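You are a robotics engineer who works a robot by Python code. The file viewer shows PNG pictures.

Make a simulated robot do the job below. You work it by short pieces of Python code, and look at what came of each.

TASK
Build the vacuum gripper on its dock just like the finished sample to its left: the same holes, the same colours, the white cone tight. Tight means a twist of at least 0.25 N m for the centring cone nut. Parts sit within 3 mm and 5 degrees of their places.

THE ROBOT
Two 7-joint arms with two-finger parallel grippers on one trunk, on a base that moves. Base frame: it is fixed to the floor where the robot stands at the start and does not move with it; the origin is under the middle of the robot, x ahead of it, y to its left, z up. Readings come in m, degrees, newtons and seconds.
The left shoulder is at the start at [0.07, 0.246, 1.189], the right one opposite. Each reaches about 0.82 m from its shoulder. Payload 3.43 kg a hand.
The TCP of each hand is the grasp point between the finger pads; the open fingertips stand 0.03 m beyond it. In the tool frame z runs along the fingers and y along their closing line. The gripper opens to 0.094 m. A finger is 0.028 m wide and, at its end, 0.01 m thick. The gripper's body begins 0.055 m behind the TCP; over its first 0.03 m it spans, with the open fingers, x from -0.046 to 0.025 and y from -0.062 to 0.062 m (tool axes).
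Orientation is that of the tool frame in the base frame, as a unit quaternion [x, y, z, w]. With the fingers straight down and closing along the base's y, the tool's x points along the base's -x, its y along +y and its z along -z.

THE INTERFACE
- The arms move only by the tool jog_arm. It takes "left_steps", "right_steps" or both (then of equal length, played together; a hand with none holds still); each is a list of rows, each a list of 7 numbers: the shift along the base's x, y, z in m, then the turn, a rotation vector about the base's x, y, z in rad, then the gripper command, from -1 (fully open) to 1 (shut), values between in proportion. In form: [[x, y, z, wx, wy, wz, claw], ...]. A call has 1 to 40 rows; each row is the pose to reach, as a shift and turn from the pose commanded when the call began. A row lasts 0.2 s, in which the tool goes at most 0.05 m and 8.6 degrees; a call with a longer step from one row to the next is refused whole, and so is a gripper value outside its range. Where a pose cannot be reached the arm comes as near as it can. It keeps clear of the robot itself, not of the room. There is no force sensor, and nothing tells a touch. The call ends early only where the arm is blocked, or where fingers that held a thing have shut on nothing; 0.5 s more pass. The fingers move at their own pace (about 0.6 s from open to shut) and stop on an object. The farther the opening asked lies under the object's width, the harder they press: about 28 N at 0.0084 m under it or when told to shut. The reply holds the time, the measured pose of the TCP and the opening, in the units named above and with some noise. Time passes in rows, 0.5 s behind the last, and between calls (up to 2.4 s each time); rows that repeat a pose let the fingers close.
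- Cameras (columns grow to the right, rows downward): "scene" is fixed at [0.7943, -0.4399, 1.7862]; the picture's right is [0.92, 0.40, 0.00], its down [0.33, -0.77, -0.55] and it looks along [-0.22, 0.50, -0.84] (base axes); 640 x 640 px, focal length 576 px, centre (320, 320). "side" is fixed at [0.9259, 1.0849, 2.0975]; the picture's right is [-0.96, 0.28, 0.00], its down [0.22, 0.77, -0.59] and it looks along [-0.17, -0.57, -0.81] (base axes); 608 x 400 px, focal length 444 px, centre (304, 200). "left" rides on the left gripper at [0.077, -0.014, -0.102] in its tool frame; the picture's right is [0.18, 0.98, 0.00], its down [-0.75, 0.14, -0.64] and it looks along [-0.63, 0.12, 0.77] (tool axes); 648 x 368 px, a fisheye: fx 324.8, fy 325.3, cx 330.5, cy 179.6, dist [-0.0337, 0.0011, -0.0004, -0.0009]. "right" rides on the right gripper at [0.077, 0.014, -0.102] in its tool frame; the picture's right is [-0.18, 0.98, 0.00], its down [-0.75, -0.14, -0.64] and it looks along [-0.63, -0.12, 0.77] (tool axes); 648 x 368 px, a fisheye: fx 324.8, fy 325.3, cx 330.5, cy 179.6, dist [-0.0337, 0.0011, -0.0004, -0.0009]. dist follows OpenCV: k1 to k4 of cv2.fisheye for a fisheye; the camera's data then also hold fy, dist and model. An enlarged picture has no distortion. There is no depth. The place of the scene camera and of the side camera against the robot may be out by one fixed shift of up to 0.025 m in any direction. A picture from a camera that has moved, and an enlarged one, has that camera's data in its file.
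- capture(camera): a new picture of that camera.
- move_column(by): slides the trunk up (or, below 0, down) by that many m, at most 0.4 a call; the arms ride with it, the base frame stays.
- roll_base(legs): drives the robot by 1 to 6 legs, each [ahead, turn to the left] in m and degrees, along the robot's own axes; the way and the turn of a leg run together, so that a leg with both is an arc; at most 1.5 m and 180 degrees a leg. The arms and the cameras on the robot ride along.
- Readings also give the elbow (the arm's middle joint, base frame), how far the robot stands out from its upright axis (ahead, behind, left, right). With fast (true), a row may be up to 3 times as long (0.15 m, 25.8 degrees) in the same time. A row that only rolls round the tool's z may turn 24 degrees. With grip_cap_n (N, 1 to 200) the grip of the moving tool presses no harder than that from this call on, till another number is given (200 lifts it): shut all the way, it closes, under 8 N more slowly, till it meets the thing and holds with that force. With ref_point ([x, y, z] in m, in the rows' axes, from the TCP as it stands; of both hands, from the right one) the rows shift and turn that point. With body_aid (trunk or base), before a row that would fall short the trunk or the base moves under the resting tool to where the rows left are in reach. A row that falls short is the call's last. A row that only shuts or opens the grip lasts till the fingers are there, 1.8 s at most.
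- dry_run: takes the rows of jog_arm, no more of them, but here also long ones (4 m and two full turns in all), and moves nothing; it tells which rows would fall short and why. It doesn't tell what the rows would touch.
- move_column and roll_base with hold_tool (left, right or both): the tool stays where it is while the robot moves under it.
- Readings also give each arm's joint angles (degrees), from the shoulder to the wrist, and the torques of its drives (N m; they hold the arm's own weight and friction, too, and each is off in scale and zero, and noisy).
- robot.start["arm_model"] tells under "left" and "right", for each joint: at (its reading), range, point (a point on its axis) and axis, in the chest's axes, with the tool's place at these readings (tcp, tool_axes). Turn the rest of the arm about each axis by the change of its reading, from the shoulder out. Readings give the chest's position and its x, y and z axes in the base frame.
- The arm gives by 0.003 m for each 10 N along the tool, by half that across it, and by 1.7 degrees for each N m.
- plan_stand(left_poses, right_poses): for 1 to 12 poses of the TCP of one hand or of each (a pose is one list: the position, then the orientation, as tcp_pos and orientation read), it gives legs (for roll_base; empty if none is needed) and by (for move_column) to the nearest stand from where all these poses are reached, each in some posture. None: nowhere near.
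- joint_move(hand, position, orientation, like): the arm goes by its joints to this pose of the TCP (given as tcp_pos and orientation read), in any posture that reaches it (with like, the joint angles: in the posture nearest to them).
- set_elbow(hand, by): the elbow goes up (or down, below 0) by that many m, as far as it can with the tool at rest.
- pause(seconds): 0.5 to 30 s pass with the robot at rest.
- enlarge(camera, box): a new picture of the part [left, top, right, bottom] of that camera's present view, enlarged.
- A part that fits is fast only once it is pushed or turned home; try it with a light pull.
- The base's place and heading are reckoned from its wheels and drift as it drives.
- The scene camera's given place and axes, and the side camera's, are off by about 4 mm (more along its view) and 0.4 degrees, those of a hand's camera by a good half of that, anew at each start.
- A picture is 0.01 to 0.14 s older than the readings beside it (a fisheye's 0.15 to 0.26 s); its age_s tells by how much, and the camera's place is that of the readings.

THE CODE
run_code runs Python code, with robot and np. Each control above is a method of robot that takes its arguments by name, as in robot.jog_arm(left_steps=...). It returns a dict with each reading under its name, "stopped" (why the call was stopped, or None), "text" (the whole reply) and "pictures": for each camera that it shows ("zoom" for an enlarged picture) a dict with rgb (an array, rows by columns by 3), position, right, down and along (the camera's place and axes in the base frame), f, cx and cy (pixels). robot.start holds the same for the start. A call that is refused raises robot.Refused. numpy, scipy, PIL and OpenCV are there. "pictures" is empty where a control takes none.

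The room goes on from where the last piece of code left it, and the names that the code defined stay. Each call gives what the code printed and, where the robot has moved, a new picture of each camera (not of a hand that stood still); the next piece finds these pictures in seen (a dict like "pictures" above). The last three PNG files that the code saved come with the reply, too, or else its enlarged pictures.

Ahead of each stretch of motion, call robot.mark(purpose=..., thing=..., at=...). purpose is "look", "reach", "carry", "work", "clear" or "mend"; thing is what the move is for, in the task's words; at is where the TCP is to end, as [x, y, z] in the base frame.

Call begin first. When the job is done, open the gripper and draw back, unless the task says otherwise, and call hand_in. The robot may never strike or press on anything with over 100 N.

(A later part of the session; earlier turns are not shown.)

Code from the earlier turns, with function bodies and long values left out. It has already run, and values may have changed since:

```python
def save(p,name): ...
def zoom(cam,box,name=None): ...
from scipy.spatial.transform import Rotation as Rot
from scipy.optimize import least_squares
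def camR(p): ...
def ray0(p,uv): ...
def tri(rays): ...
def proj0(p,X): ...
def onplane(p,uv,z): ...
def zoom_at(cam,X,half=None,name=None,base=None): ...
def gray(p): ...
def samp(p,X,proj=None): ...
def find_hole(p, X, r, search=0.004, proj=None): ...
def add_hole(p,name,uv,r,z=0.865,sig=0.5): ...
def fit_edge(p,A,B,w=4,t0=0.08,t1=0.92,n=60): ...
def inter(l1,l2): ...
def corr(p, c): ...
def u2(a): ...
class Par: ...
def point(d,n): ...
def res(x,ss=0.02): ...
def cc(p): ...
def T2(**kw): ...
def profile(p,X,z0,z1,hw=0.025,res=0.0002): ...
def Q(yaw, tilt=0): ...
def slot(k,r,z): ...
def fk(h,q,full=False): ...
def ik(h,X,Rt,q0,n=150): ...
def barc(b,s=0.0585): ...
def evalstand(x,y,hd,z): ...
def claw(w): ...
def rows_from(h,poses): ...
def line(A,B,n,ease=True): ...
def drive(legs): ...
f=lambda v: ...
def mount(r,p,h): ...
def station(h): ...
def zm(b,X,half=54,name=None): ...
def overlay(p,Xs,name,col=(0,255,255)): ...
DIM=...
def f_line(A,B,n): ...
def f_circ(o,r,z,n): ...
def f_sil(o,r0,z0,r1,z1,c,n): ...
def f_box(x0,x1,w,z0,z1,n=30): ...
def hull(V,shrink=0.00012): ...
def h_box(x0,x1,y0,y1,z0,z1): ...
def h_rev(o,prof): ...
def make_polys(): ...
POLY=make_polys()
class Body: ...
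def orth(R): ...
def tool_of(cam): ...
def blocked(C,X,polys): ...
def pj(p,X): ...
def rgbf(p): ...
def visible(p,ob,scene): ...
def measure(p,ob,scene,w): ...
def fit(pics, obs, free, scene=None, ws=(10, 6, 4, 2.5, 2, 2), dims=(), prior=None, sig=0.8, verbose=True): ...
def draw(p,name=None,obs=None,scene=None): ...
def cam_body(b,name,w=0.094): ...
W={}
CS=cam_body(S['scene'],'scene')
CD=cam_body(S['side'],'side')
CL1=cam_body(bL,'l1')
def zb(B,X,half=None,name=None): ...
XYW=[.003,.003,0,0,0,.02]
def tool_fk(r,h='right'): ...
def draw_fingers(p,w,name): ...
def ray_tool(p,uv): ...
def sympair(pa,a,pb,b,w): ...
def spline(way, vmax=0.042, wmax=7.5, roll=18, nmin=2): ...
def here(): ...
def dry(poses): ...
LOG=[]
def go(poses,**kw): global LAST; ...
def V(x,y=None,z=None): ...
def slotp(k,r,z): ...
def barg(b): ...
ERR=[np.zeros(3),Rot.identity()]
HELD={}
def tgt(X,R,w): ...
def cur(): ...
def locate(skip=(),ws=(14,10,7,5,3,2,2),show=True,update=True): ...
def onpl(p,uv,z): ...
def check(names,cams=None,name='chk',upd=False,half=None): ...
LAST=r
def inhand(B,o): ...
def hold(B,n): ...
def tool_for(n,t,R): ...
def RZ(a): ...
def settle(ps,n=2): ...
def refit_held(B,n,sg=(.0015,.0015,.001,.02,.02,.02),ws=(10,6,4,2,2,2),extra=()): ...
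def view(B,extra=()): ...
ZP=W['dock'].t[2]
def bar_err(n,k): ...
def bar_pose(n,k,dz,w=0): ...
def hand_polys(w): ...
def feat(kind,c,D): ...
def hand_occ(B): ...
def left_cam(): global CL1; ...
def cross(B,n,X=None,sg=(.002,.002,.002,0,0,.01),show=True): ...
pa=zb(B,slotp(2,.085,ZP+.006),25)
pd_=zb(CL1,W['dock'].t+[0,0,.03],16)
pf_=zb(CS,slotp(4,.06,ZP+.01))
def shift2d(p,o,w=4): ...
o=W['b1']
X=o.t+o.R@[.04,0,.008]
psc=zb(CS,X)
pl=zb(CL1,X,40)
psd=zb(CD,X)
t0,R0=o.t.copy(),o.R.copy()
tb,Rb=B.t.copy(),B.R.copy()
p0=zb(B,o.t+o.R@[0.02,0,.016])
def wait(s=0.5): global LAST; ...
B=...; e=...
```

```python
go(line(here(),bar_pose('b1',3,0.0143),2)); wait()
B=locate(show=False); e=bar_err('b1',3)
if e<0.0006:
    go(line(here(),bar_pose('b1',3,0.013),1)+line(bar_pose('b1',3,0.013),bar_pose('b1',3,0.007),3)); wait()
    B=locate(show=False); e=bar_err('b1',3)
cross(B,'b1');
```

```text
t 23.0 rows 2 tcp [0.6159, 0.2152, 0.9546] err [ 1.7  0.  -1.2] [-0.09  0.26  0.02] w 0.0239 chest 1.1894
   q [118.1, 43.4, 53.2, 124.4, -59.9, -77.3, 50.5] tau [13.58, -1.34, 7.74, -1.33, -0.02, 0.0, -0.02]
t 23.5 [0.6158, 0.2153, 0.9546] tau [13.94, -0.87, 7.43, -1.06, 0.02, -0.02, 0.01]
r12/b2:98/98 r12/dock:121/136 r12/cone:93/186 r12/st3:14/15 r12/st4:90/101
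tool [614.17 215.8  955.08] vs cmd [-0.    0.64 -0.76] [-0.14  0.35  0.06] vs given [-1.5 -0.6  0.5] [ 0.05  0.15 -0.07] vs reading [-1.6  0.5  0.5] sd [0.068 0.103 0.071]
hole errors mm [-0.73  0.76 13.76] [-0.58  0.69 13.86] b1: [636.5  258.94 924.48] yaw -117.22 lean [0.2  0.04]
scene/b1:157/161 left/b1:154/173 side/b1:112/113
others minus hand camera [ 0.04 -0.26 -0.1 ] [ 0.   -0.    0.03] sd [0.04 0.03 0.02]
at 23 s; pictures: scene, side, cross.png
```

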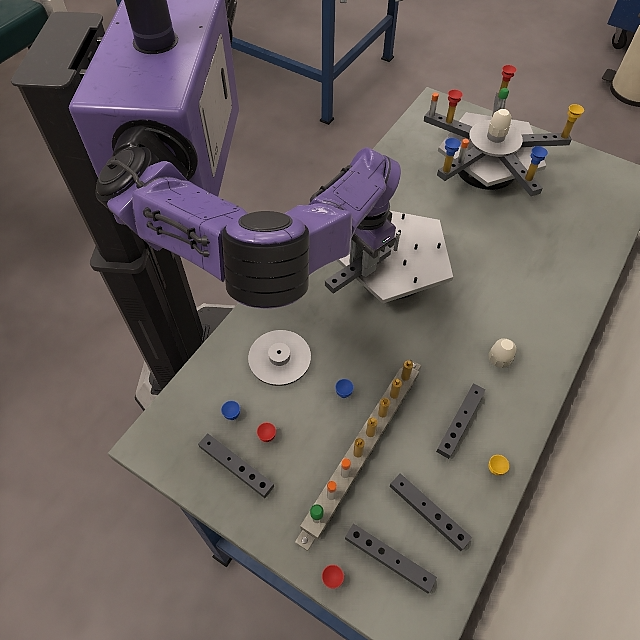

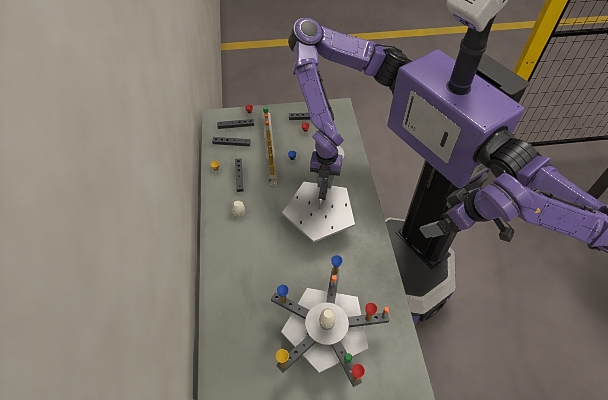

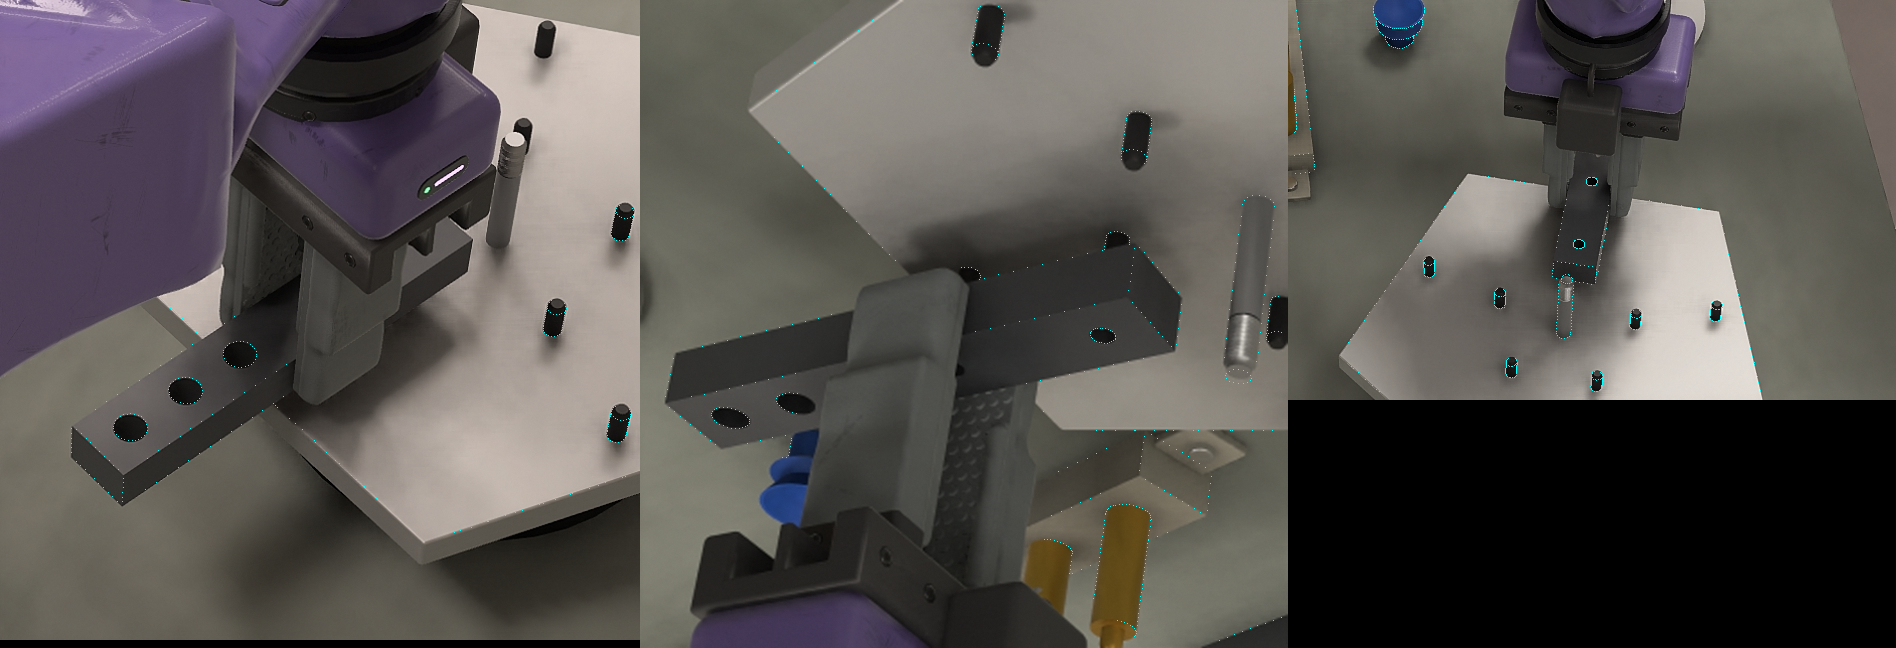

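```python
ERR[0]=np.array([0.0001,0.00035,-0.00076]); ERR[1]=Rot.from_rotvec(np.radians([-0.12,0.25,0]))
go(line(here(),bar_pose('b1',3,0.0125),1)+line(bar_pose('b1',3,0.0125),bar_pose('b1',3,0.007),3,False))
B=locate(show=False); refit_held(B,'b1',sg=(.001,.001,.001,.002,.002,.002)); e=bar_err('b1',3)
if W['b1'].t[2]-ZP<0.010:
    go(line(here(),bar_pose('b1',3,-0.001),3)); wait()
    B=locate(show=False); refit_held(B,'b1',sg=(.001,.001,.001,.002,.002,.002)); e=bar_err('b1',3)
cross(B,'b1');
```

```text
t 24.6 rows 4 tcp [0.6168, 0.2137, 0.9497] err [ 2.3 -1.   0.7] [ 0.03 -0.09  0.24] w 0.0239 chest 1.1894
   q [117.6, 43.5, 52.7, 124.8, -61.8, -76.3, 50.8] tau [12.92, -1.55, 7.06, -0.89, 0.16, -0.17, -0.08]
r13/b2:95/95 r13/dock:117/134 r13/cone:92/177 r13/st3:10/10 r13/st4:82/89
tool [614.3  214.99 950.15] vs cmd [-0.23  0.24  1.18] [ 0.07 -0.03  0.2 ] vs given [-1.6  0.8  0.7] [-0.03  0.03 -0.  ] vs reading [-2.5  1.3  0.4] sd [0.07  0.102 0.071]
r13/b1:108/142
slip in hand [-0.02 -0.01  0.03] [-0.01  0.03  0.02] sd [0.07 0.06 0.12]
hole errors mm [-0.35  0.06  9.22] [-0.2  -0.02  9.01] b1: [636.88 258.24 919.95] yaw -117.22 lean [-0.25 -0.18]
t 25.4 rows 3 tcp [0.6175, 0.2142, 0.941] err [ 2.7 -0.7  2. ] [ 0.05 -0.3  -0.02] w 0.0239 chest 1.1896
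   q [116.6, 42.8, 52.1, 124.2, -62.9, -75.2, 51.1] tau [10.4, -2.01, 5.13, 0.45, 0.64, 0.14, -0.05]
t 25.9 [0.6175, 0.2142, 0.941] tau [10.64, -1.65, 5.07, 0.23, 0.4, 0.18, 0.0]
r14/b2:92/92 r14/dock:90/99 r14/cone:79/148 r14/st4:59/62
tool [614.19 215.31 941.12] vs cmd [-0.66  0.45  2.14] [ 0.11 -0.07 -0.08] vs given [-1.6 -1.1  0.6] [ 0.04  0.14 -0.08] vs reading [-3.3  1.1  0.1] sd [0.084 0.113 0.091]
r14/b1:107/142
slip in hand [ 0.   -0.04  0.03] [ 0.02 -0.01 -0.03] sd [0.07 0.06 0.12]
hole errors mm [-0.2   0.08  0.05] [-0.41  0.19 -0.02] b1: [637.03 258.26 910.78] yaw -117.74 lean [-0.05 -0.07]
scene/b1:157/165 left/b1:138/154 side/b1:92/95
others minus hand camera [ 0.17 -0.4  -0.23] [ 0.   -0.   -0.06] sd [0.04 0.04 0.03]
at 26 s; pictures: scene, right, side, cross.png
```

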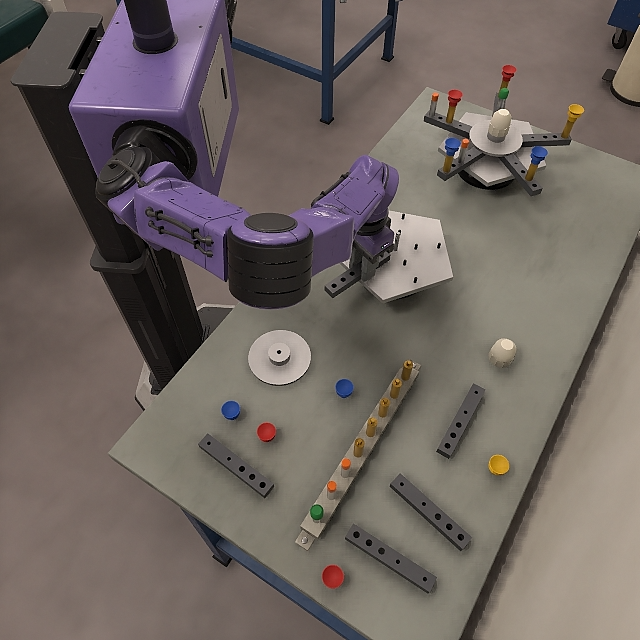

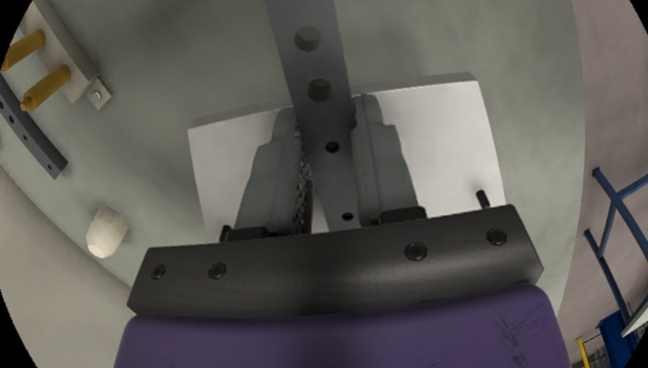

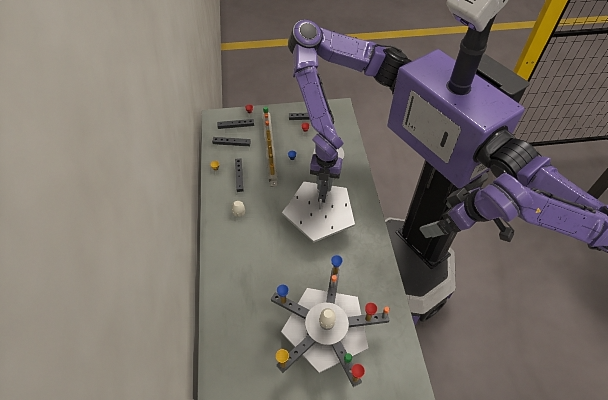

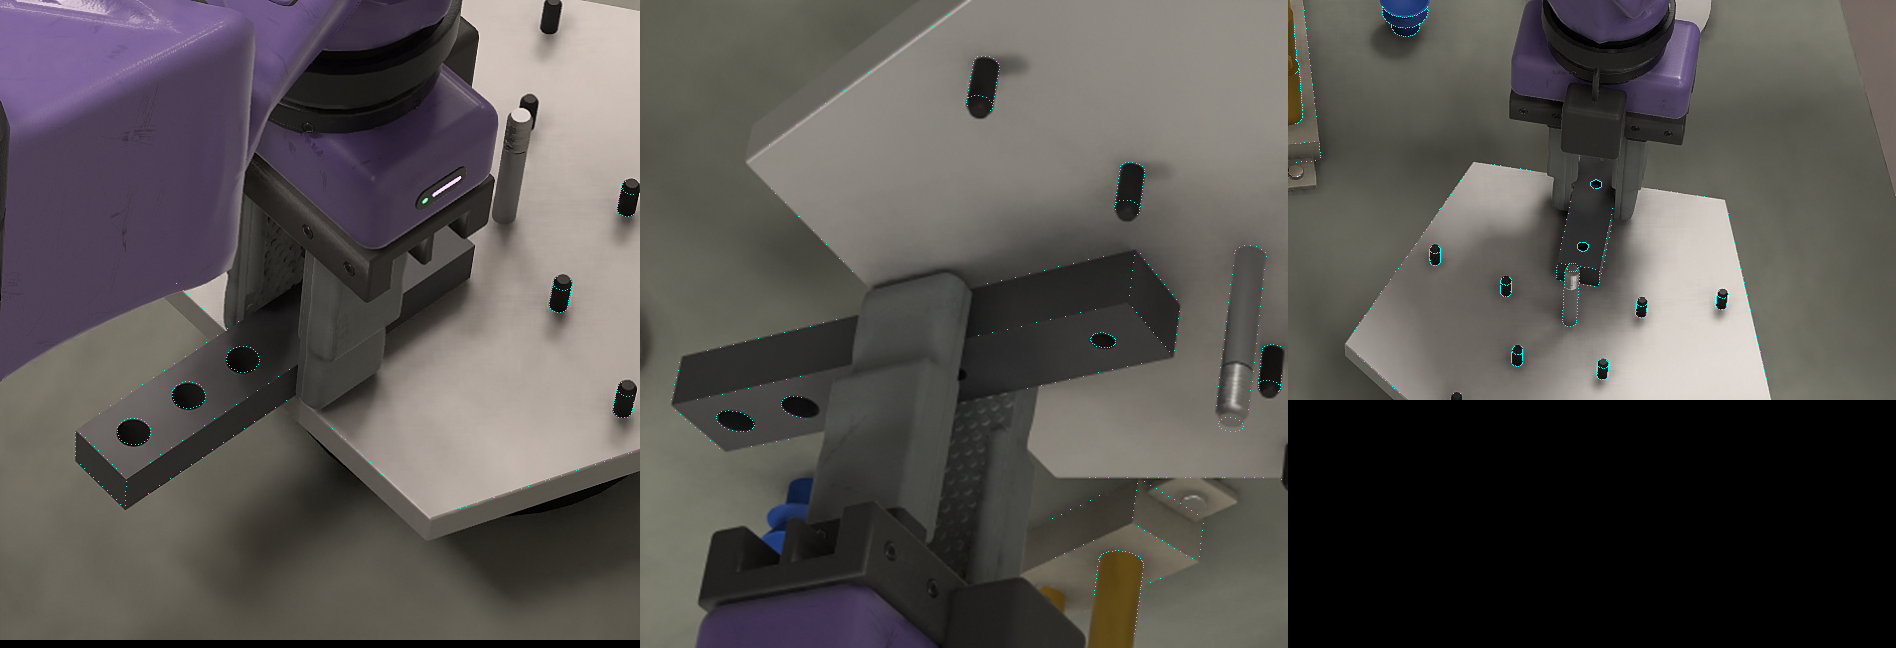

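```python
def force(r,ref):
    x,R,p,a=fk('right',r['right_joint angles'],True); C=orth(np.array(r['chest axes']).T)
    d=np.array(r['right_joint torques'])-ref; return np.round(C@(-np.linalg.lstsq(np.cross(a,x+R@[0,0,.03]-p),d,rcond=None)[0]),1)
REF=np.mean([l[1]['right_joint torques'] for l in LOG[-8:-3]],0); print(REF,force(LAST,REF))
def dz(d,n=1): h=here(); return line(h,(h[0]+[0,0,d],h[1],h[2]),n,False)
robot.mark(purpose='work',thing='first grey bar: light pull',at=list(cur()[0]))
go(dz(0.0055,2)); wait(); print(force(LAST,REF))
B=locate(show=False); bar_err('b1',3); view(B)
```

```text
[13.934 -0.836  7.506 -1.186  0.004 -0.03  -0.026] [ 2.3 -0.4  8.3]
t 26.9 rows 2 tcp [0.6154, 0.2149, 0.9435] err [ 0.6  0.  -1. ] [ 0.13  0.01 -0.12] w 0.0239 chest 1.1891
   q [116.3, 43.3, 52.9, 124.3, -62.4, -76.3, 51.4] tau [12.97, -0.16, 7.22, 0.37, 0.47, -0.12, -0.04]
t 27.4 [0.6154, 0.2149, 0.9436] tau [13.36, -0.95, 7.12, 0.12, 0.48, -0.04, 0.01]
[ 2.9  1.6 -1. ]
r15/b2:92/92 r15/dock:98/110 r15/cone:72/150 r15/st4:65/70
tool [614.24 215.21 943.41] vs cmd [-0.61  0.34 -1.07] [ 0.08  0.12 -0.09] vs given [-2.8 -0.7  0.6] [-0.03  0.04  0.04] vs reading [-1.2  0.3 -0.2] sd [0.081 0.114 0.083]
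hole errors mm [-0.25 -0.05  2.24] [-0.47  0.07  2.26] b1: [636.98 258.13 912.96] yaw -117.75 lean [ 0.14 -0.04]
at 27 s; pictures: scene, side, view.png
```

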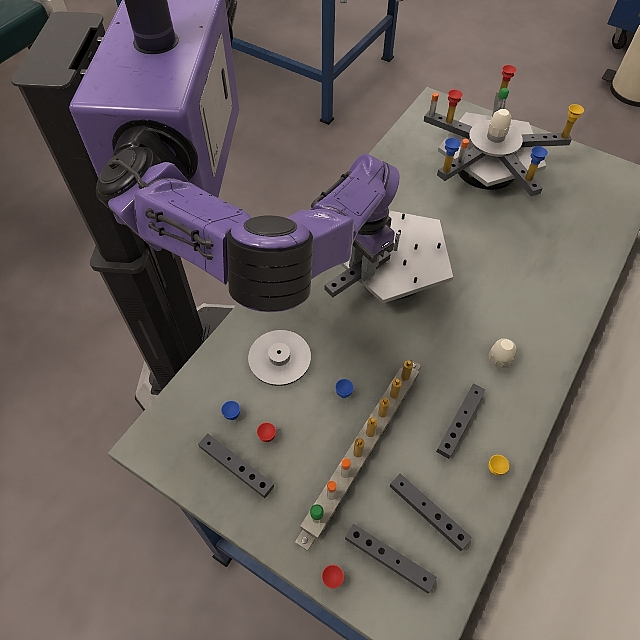

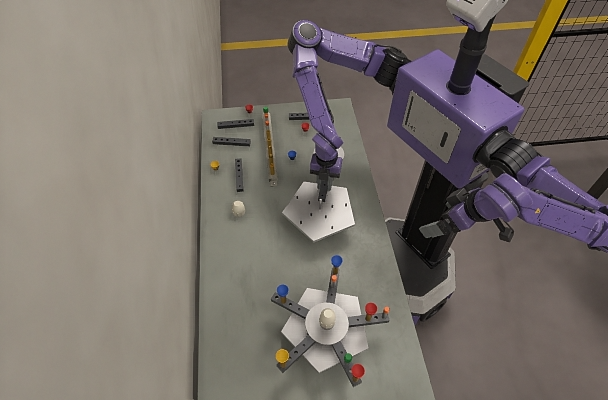

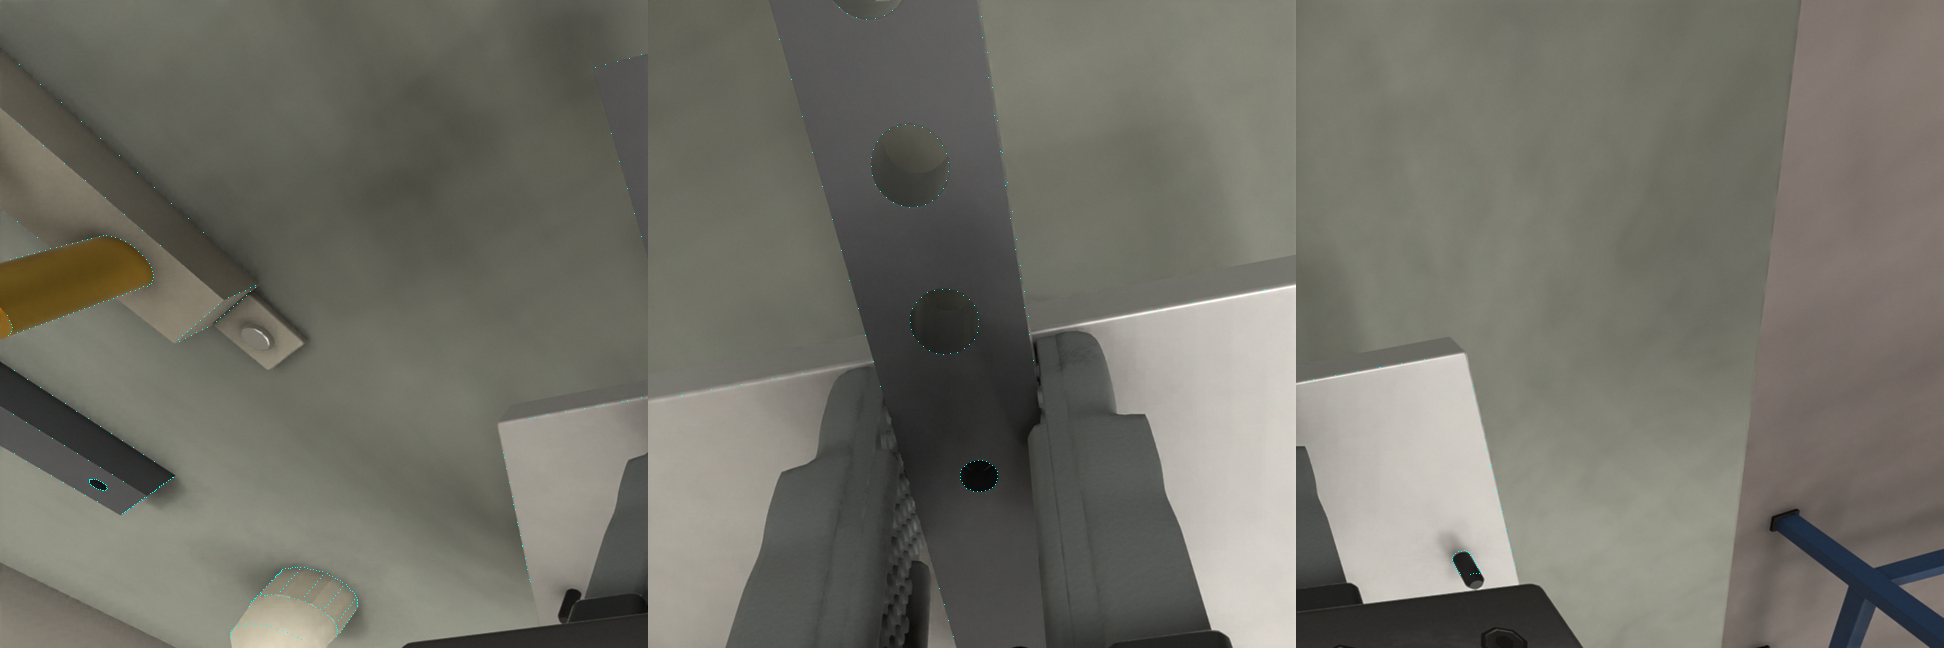

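```python
robot.mark(purpose='work',thing='first grey bar: press flat on the plate',at=list(cur()[0]-[0,0,.0023]))
go(dz(-0.0065,2)); print(force(LAST,REF))
E0=[np.array([0.0001,0.0005,-0.0008]),Rot.from_rotvec(np.radians([-0.05,0.15,-0.05]))]
def nominal(): ERR[:]=[E0[0].copy(),E0[1]]
def release(n,t,R,w,up=0.003):
    h=here(); HELD.pop(n); W[n].t=np.array(t); W[n].R=R
    return [(h[0]+[0,0,up*.5],h[1],claw(w)),(h[0]+[0,0,up*.8],h[1],claw(w)),(h[0]+[0,0,up],h[1],claw(w))]
def inl(B,n):
    ms=[measure(p,W[n],list(W.values()),3) for p in B.pics]; ms=[m for m in ms if m]
    return sum(((np.abs(m['off'])<1.5)&(m['wt']>.1)).sum() for m in ms)/max(1,sum(len(m['off']) for m in ms))
robot.mark(purpose='clear',thing='first grey bar',at=list(V(cur()[0],0.995)))
go(release('b1',slotp(3,.04,ZP),RZ(W['dock'].yaw()+216),.04))
nominal(); GS=0.04
g=barg(2); yw=W['b2'].yaw()+180; h=here()
robot.mark(purpose='reach',thing='second grey bar',at=list(V(g,0.8727)))
ps=spline([h,(V(h[0],1.0),h[1],h[2]),tgt(V(g,0.985),Q(yw),.04),tgt(V(g,0.90),Q(yw),.04)]); print(dry(ps)); go(ps)
B=locate(); print(inl(B,'b2'))
CS.occ=CD.occ=hand_occ(B); ims=check(['b1','b2']); fit([ims[0][0],ims[1][0]],[W['b1']],{W['b1']:[.001]*3+[.003]*3},ws=(3,2,2)); bar_err('b1',3)
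```

```text
t 28.0 rows 2 tcp [0.6161, 0.2153, 0.9414] err [1.3 0.4 3.4] [ 0.09 -0.15  0.04] w 0.0239 chest 1.1888
   q [115.9, 43.1, 52.7, 124.0, -62.9, -75.9, 51.3] tau [10.87, -1.98, 5.37, -0.34, 0.28, 0.13, -0.06]
[ 1.3 -1.8  9. ]
t 28.7 rows 3 tcp [0.6163, 0.2147, 0.9399] err [ 1.5 -0.2 -1.1] [ 0.09 -0.15 -0.02] w 0.0396 chest 1.1898
   q [115.9, 43.1, 52.6, 124.2, -63.0, -75.8, 51.3] tau [13.11, -0.68, 6.83, -0.7, -0.02, 0.2, 0.04]
every row is in reach
t 31.7 rows 13 tcp [0.8787, 0.0421, 0.9001] err [ 1.1 -2.3 -0.7] [ 0.01 -0.1   0.2 ] w 0.0401 chest 1.1897
   q [97.7, 49.0, 59.3, 68.5, -52.1, -81.4, -23.6] tau [18.09, -1.18, 6.85, -2.18, -0.08, -0.01, -0.04]
r16/b2:196/211 r16/cupY:120/124 r16/rack:52/56 r16/st3:97/137 r16/st4:134/139
tool [877.82  42.85 902.94] vs cmd [ 0.22 -1.51  2.14] [0.06 0.26 0.12] vs given [-1.  -1.2  2.9] [ 0.02  0.27 -0.07] vs reading [-0.9  0.7  2.8] sd [0.067 0.056 0.028]
0.995260663507109
scene b1 127/166; scene b2 152/155; 
side b1 223/277; side b2 165/182; 
scene/b1:153/158 side/b1:265/269
hole errors mm [-0.18 -0.19 -0.01] [-0.37 -0.09 -0.18] b1: [637.04 257.99 910.71] yaw -117.70 lean [-0.08 -0.2 ]
at 32 s; pictures: scene, right, side, view.png
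```

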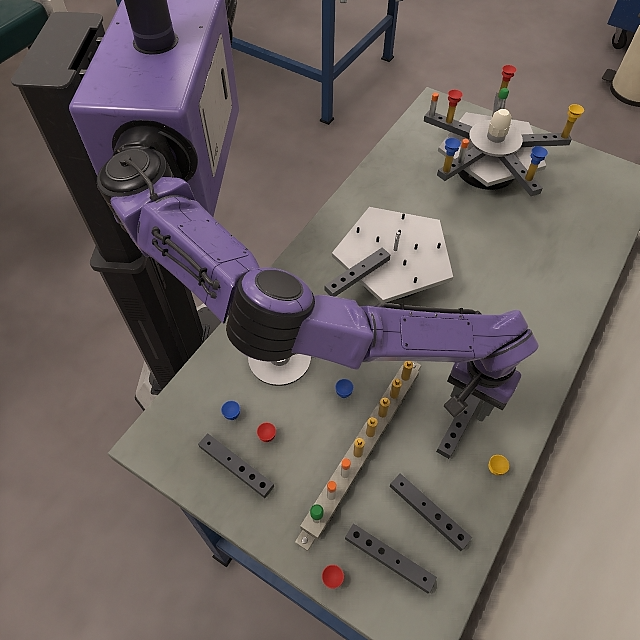

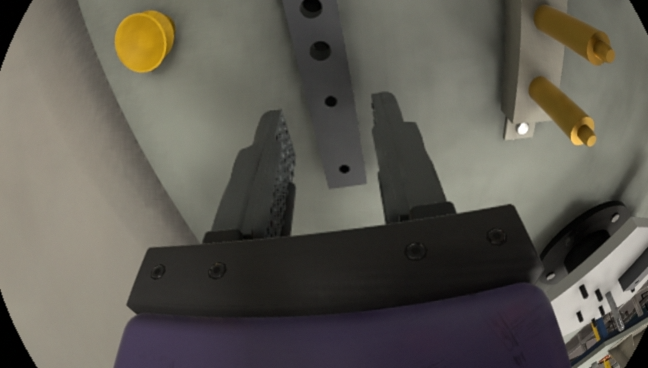

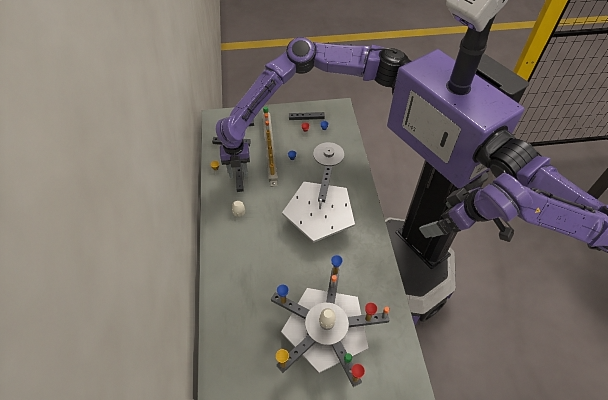

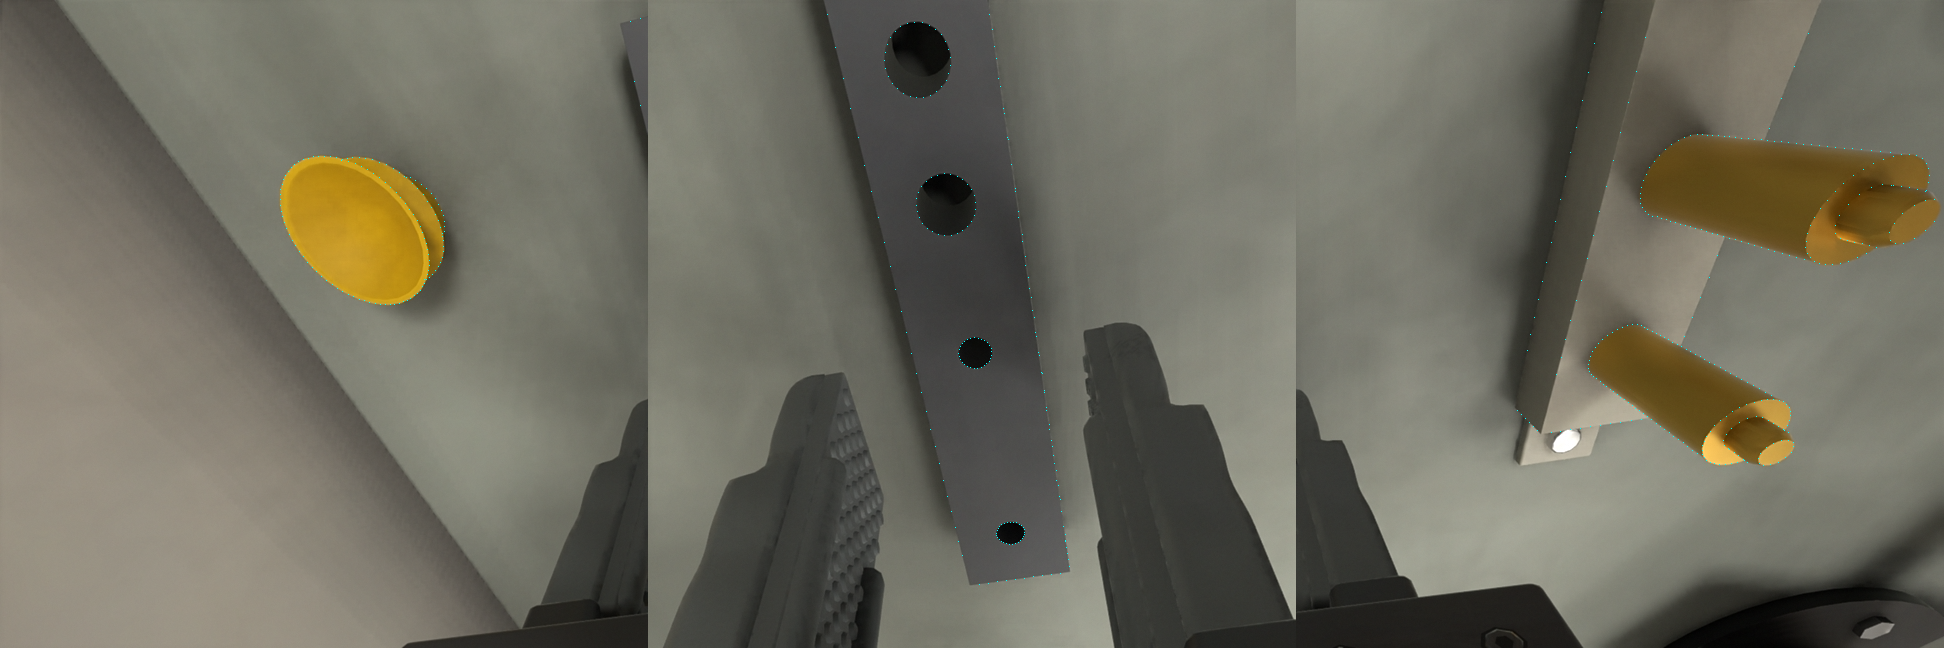

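```python
def blend(a=0.5,z=True):
    e=ERR[0]*a+E0[0]*(1-a)
    if not z: e[2]=E0[0][2]
    ERR[:]=[e,Rot.from_rotvec(ERR[1].as_rotvec()*a+E0[1].as_rotvec()*(1-a))]
def grasp(n,X,R,w,nrow=3,sg=XYW):
    A=tgt(X,R,w); C=(A[0],A[1],1.)
    go(line(here(),A,nrow)+[A,C,C,C])
    B=locate(skip=[n],show=False); o=W[n]; t0=o.t.copy()
    fit(B.pics,[o],{o:sg},ws=(20,14,10,6),verbose=False)
    fit(B.pics,[q for q in W.values() if np.linalg.norm(q.t-X)<0.33],{o:sg,B:[.001]*3+[.003]*3},ws=(6,4,2,2),verbose=False)
    hold(B,n); print('moved',np.round((o.t-t0)*1e3,2),'in hand',inhand(B,o),'inl',inl(B,n)); return B
def soft(ps,d=(0.006,0.0025,0.0007,0)):
    E=ps[-1]; ps=[p for i,p in enumerate(ps) if not(i>len(ps)-4 and np.linalg.norm(p[0]-E[0])<0.009)]
    return ps+[(E[0]+[0,0,x],E[1],E[2]) for x in d]
blend(0.4,False)
B=grasp('b2',V(g,0.8727),Q(yw),.04)
assert 0.021<LAST['right_width']<0.026 and inl(B,'b2')>0.8
nominal(); E=bar_pose('b2',4,0.0152); h=here()
robot.mark(purpose='carry',thing='second grey bar to its dowels',at=list(bar_pose('b2',4,0)[0]))
ps=soft(spline([h,(V(h[0],0.995),h[1],1.),(V(E[0],0.995),E[1],1.),E],vmax=0.04))
print(dry(ps)); go(ps); wait()
B=locate(show=False); bar_err('b2',4); cross(B,'b2'); print(inl(B,'b2'))
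```

```text
t 33.6 rows 7 tcp [0.8782, 0.0446, 0.8739] err [ 0.7 -0.6  0.4] [ 0.06 -0.06  0.27] w 0.0237 chest 1.1897
   q [94.9, 47.4, 58.6, 66.4, -52.8, -77.8, -25.4] tau [17.98, -0.77, 6.6, -1.74, -0.04, 0.0, 0.0]
r17/cupY:126/129 r17/rack:48/53 r17/st3:40/51 r17/st4:113/123
tool [877.76  45.05 873.48] vs cmd [ 0.22 -0.12 -0.02] [0.1  0.11 0.21] vs given [-0.9  0.6 -1.3] [ 0.08  0.03 -0.07] vs reading [-0.4  0.4 -0.4] sd [0.093 0.079 0.032]
moved [0.27 0.04 0.  ] in hand (array([-39.817 ,  -0.3227,  32.8505]), array([  -0.064 ,   -0.1131, -179.818 ])) inl 0.9813664596273292
every row is in reach
t 37.0 rows 16 tcp [0.7129, 0.2361, 0.9585] err [ 1.5 -0.  -1. ] [-0.03  0.18  0.17] w 0.0237 chest 1.1902
   q [104.8, 41.2, 66.0, 103.1, -56.3, -87.8, -32.3] tau [16.34, -0.72, 8.83, -1.34, -0.09, 0.04, 0.01]
t 37.5 [0.713, 0.2359, 0.9585] tau [17.1, -0.28, 8.9, -1.54, -0.02, -0.07, 0.0]
r18/dock:112/123 r18/b1:198/198 r18/disc:54/63
tool [712.3  235.46 959.5 ] vs cmd [ 0.85 -0.64  0.01] [-0.07  0.13  0.15] vs given [-0.1 -0.8  0.1] [ 0.09  0.03 -0.07] vs reading [-0.7 -0.4  1. ] sd [0.201 0.078 0.143]
hole errors mm [ 0.67 -1.25 15.99] [ 0.78 -1.14 16.01] b2: [684.39 263.93 926.71] yaw -45.23 lean [-0.02  0.02]
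scene/b2:161/177 left/b2:130/140 side/b2:134/144
others minus hand camera [-0.15  0.24 -0.11] [-0.   -0.    0.03] sd [0.03 0.03 0.03]
0.937888198757764
at 37 s; pictures: scene, right, side, cross.png
```

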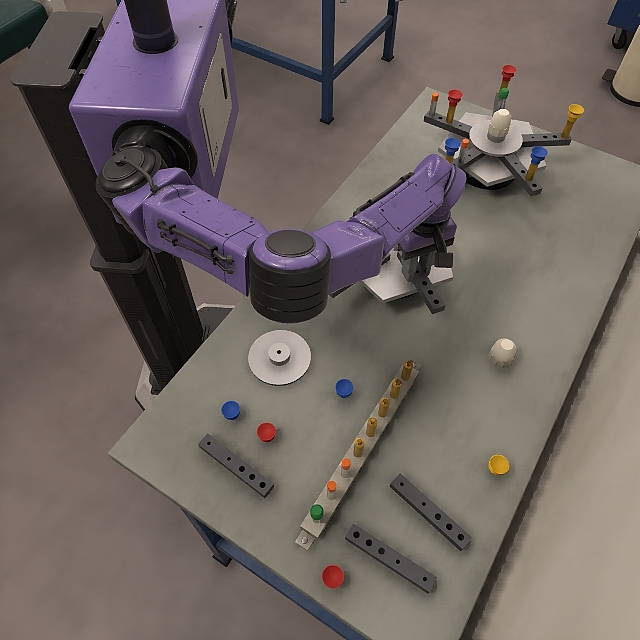

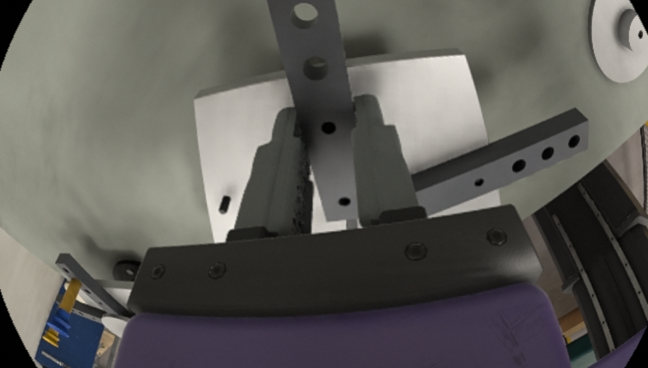

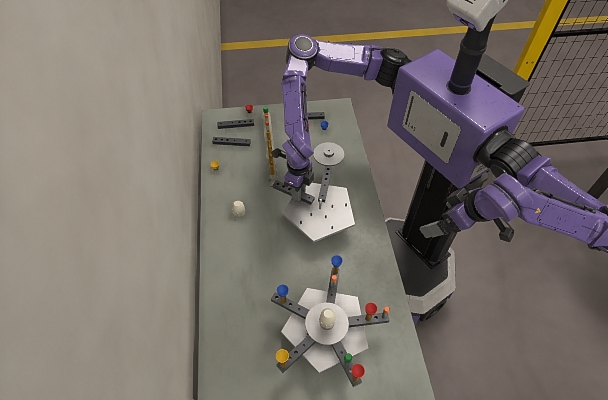

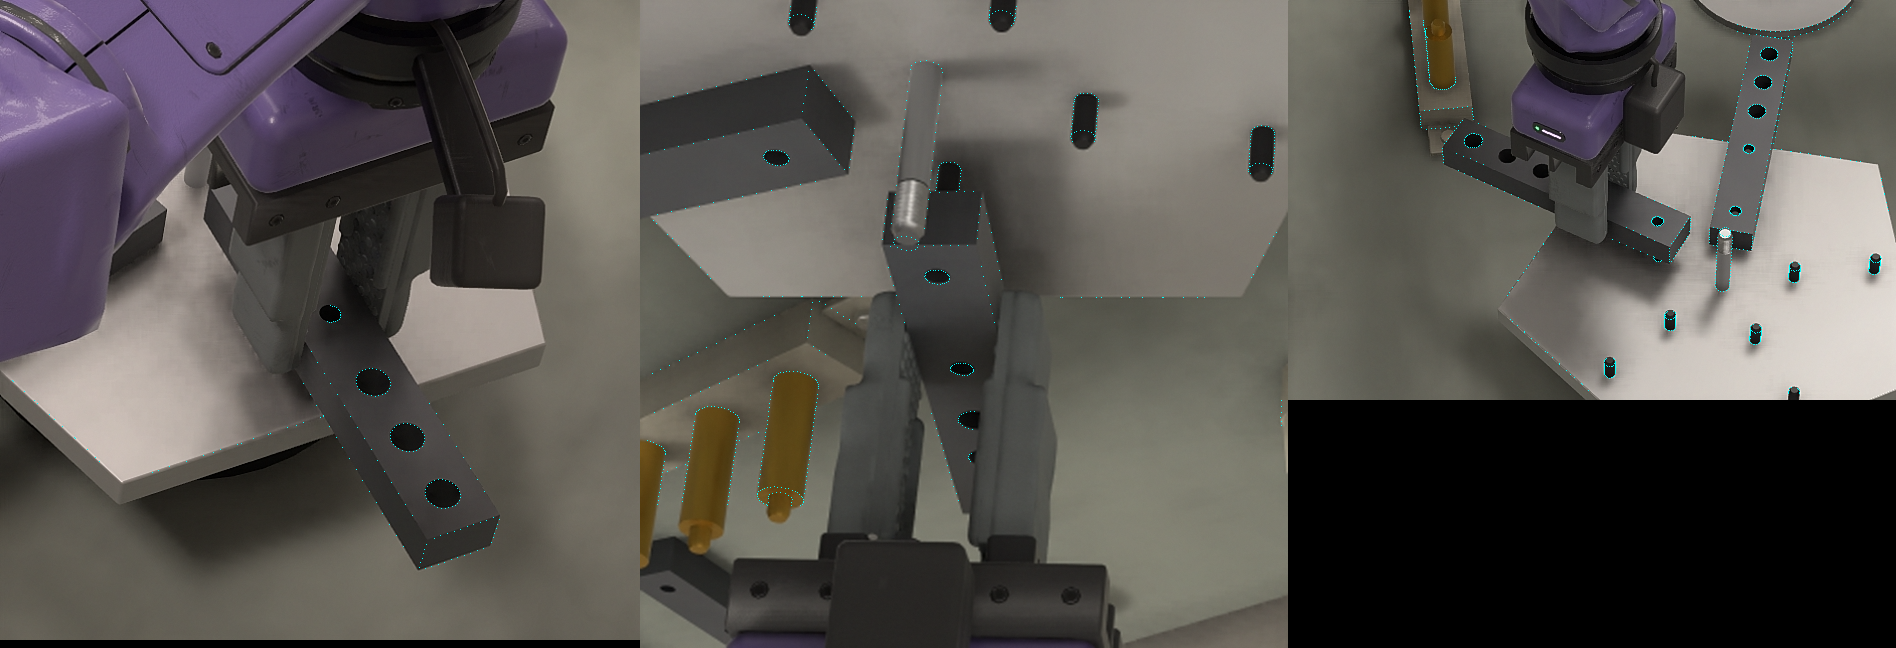

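```python
E0[0]=np.array([0.0005,-0.0001,-0.0006]); E0[1]=Rot.from_rotvec(np.radians([-0.04,0.15,0.03]))
def seat_bar(n,k,a=0.6):
    ref=np.mean([l[1]['right_joint torques'] for l in LOG[-2:]],0); blend(a); e=list(ERR)
    go([bar_pose(n,k,d) for d in(0.0142,0.0125,0.0108,0.009)])
    B=locate(show=False,update=False); bar_err(n,k); print('F',force(LAST,ref),'inl',inl(B,n))
    o=W[n]; z=max(o.t[2],(o.t+o.R@[.045,0,0])[2])-ZP
    if z<0.0115 and inl(B,n)>0.7:
        go(line(here(),bar_pose(n,k,-0.003),3)); B=locate(show=False,update=False); bar_err(n,k); print('F',force(LAST,ref),'inl',inl(B,n))
    view(B); return B
B=seat_bar('b2',4)
```

```text
t 38.6 rows 4 tcp [0.7119, 0.2372, 0.9515] err [ 1.1  0.2 -1.2] [-0.03  0.16  0.33] w 0.0237 chest 1.1902
   q [104.1, 40.8, 65.6, 102.9, -57.3, -86.8, -32.3] tau [16.67, -0.75, 8.81, -1.04, -0.13, 0.03, 0.04]
r19/dock:108/118 r19/b1:195/195 r19/disc:49/57
tool [711.32 236.63 953.64] vs cmd [ 0.48 -0.4   0.91] [-0.1   0.15  0.3 ] vs given [-0.2 -0.4  2.8] [ 0.07  0.05 -0.08] vs reading [-0.6 -0.6  2.1] sd [0.193 0.075 0.143]
hole errors mm [-0.34 -0.09 10.13] [-0.23  0.02 10.15] b2: [683.39 265.09 920.86] yaw -45.24 lean [0.02 0.04]
F [ 0.7 -0.2 -0.1] inl 0.9440993788819876
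t 39.5 rows 3 tcp [0.7116, 0.2367, 0.9444] err [ 0.8 -0.3  3.7] [0.12 0.23 0.33] w 0.0237 chest 1.1903
   q [103.2, 40.5, 65.2, 102.5, -58.4, -85.4, -33.0] tau [14.21, -1.32, 7.47, -0.17, 0.04, 0.08, -0.08]
r20/dock:83/89 r20/b1:169/169 r20/disc:39/47
tool [711.59 236.74 943.6 ] vs cmd [ 0.75 -0.29  2.87] [-0.02  0.19  0.29] vs given [-0.5  0.   0.9] [-0.11 -0.04 -0.11] vs reading [-0.   0.  -0.8] sd [0.19  0.072 0.148]
hole errors mm [-0.09  0.07  0.15] [0.02 0.17 0.1 ] b2: [683.64 265.25 910.88] yaw -45.24 lean [ 0.05 -0.04]
F [ 2.1 -0.9  4.7] inl 0.937888198757764
at 39 s; pictures: scene, right, side, view.png
```

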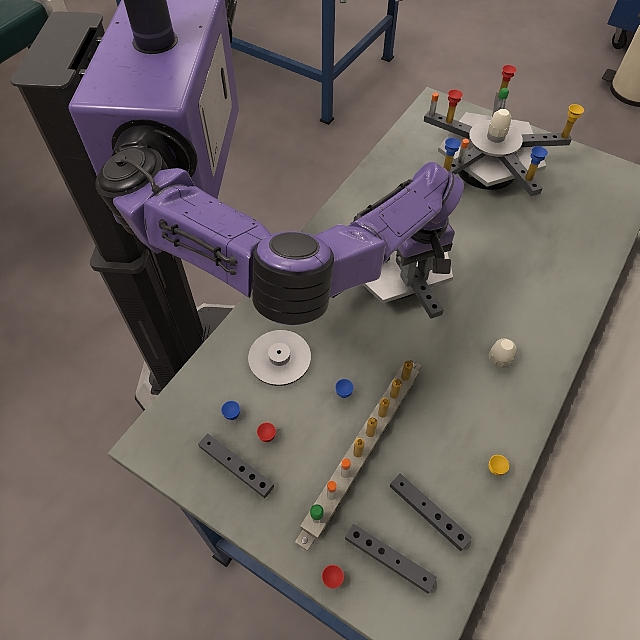

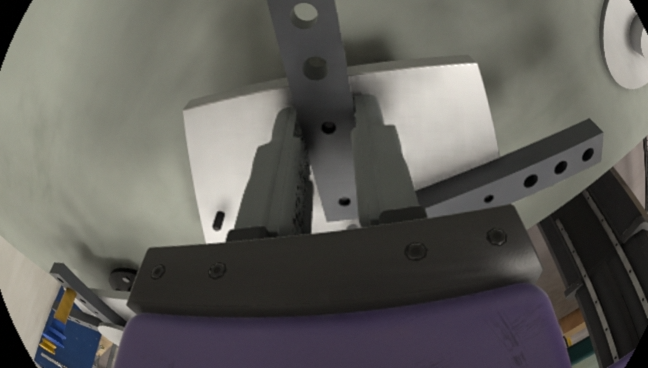

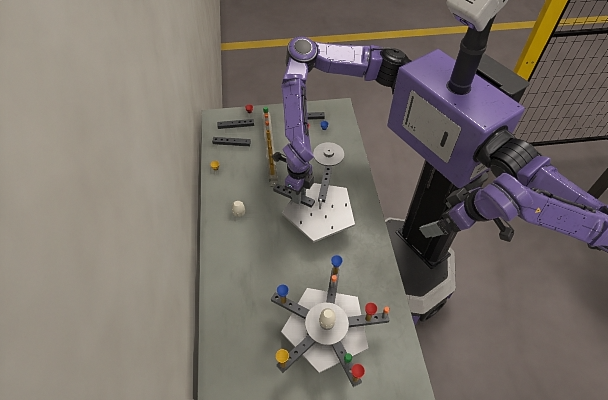

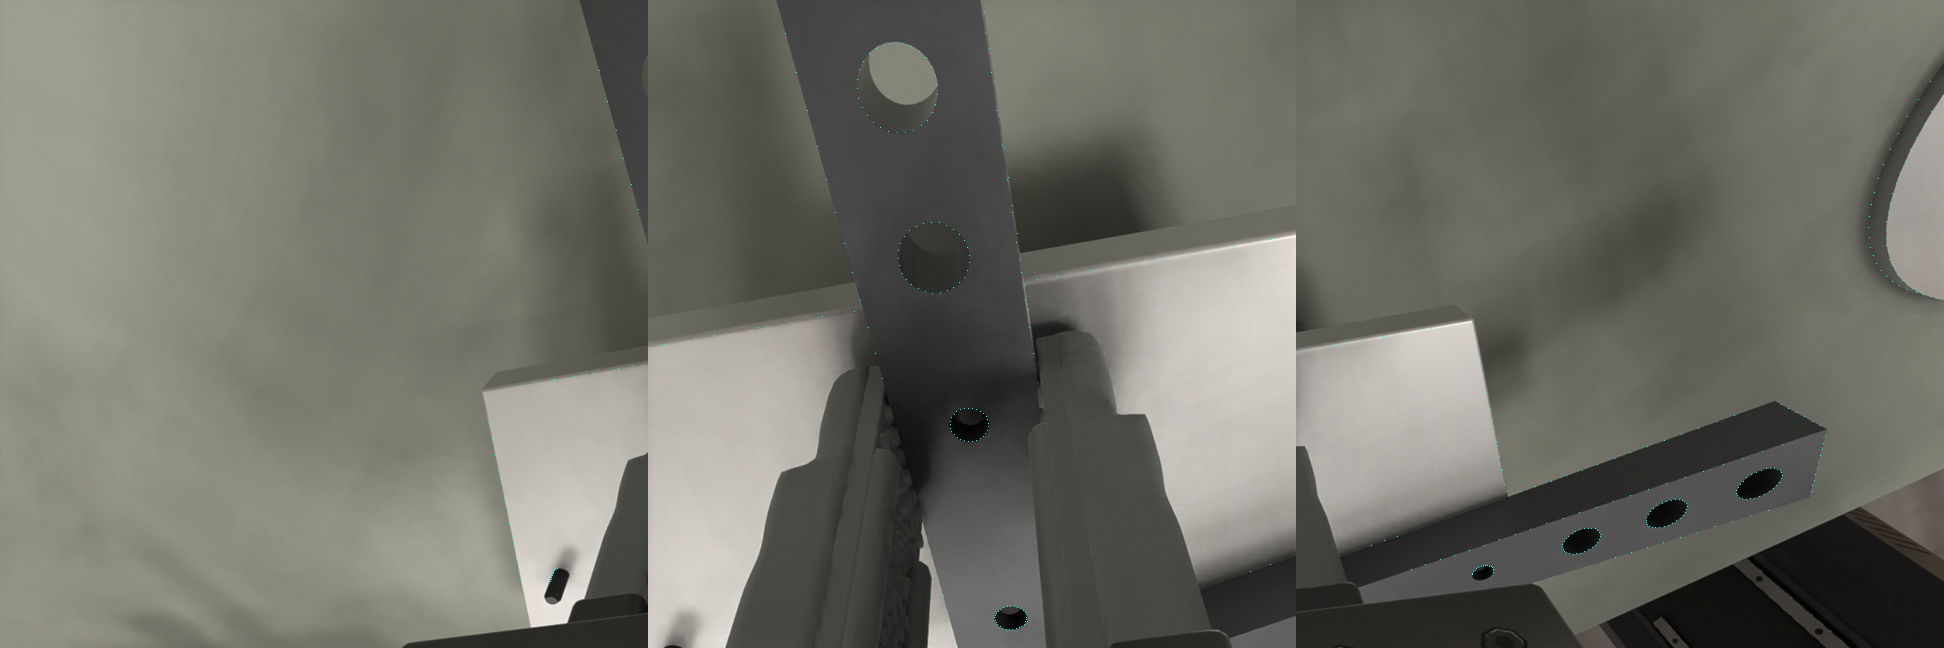

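```python
def let_go(n,t,R,w,thing,zup=1.0,up=0.003):
    robot.mark(purpose='clear',thing=thing,at=list(V(cur()[0],zup))); go(release(n,t,R,w,up)); nominal()
def recheck(B,n,sg=[.001]*3+[.003]*3):
    CS.occ=CD.occ=hand_occ(B); o=W[n]; X=o.t+o.R@([0.058,0,0.01] if o.kind=='bar' else [0,0,.02]); t0=o.t.copy(); L=left_cam()
    ps=[zb(CS,X),zb(L,X,50 if o.kind in('bar','disc') else 25),zb(CD,X)]; fit(ps,[o],{o:sg},ws=(6,4,3,2,2)); print('placed',o,'off',np.round((o.t-t0)*1e3,2)); return ps
let_go('b2',slotp(4,.04,ZP),RZ(W['dock'].yaw()+288),.04,'second grey bar')
g=barg(3); yw=W['b3'].yaw(); h=here()
robot.mark(purpose='reach',thing='third grey bar',at=list(V(g,0.8727)))
ps=spline([h,(V(h[0],1.0),h[1],h[2]),tgt(V(g,0.985),Q(yw),.04),tgt(V(g,0.90),Q(yw),.04)],wmax=8.3); print(dry(ps)); go(ps)
B=locate(); print(inl(B,'b3')); recheck(B,'b2');
```

```text
t 40.4 rows 3 tcp [0.7115, 0.2371, 0.9442] err [0.7 0.1 0.5] [ 0.12  0.23 -0.18] w 0.0398 chest 1.1902
   q [103.3, 40.5, 65.1, 102.6, -58.4, -85.3, -32.4] tau [16.38, -0.87, 8.49, -0.75, 0.08, -0.13, -0.04]
every row is in reach
t 45.7 rows 24 tcp [0.8538, -0.1399, 0.8988] err [ 1.5 -2.9 -1.8] [-0.06  0.04  0.1 ] w 0.0398 chest 1.1898
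   q [109.8, 66.3, 42.3, 69.1, -48.7, -78.0, 57.2] tau [13.65, -3.94, 6.95, -2.17, -0.08, 0.0, -0.02]
r21/b4:197/197 r21/rack:33/42 r21/cupR1:148/148 r21/green:24/27 r21/or0:24/28 r21/b3:222/241 r21/cupY:144/144
tool [ 853.6  -136.14  899.04] vs cmd [ 1.29  0.85 -1.56] [ 0.1   0.28 -0.02] vs given [-1.6  2.4  1.2] [ 0.04  0.16 -0.04] vs reading [-0.2  3.8  0.2] sd [0.065 0.049 0.046]
0.8796680497925311
scene/b2:274/278 left/b2:224/265 side/b2:275/278
placed b2: [683.5  265.38 910.81] yaw -45.23 lean [ 0.19 -0.21] off [-0.23  0.2   0.08]
at 46 s; pictures: scene, right, side, view.png
```

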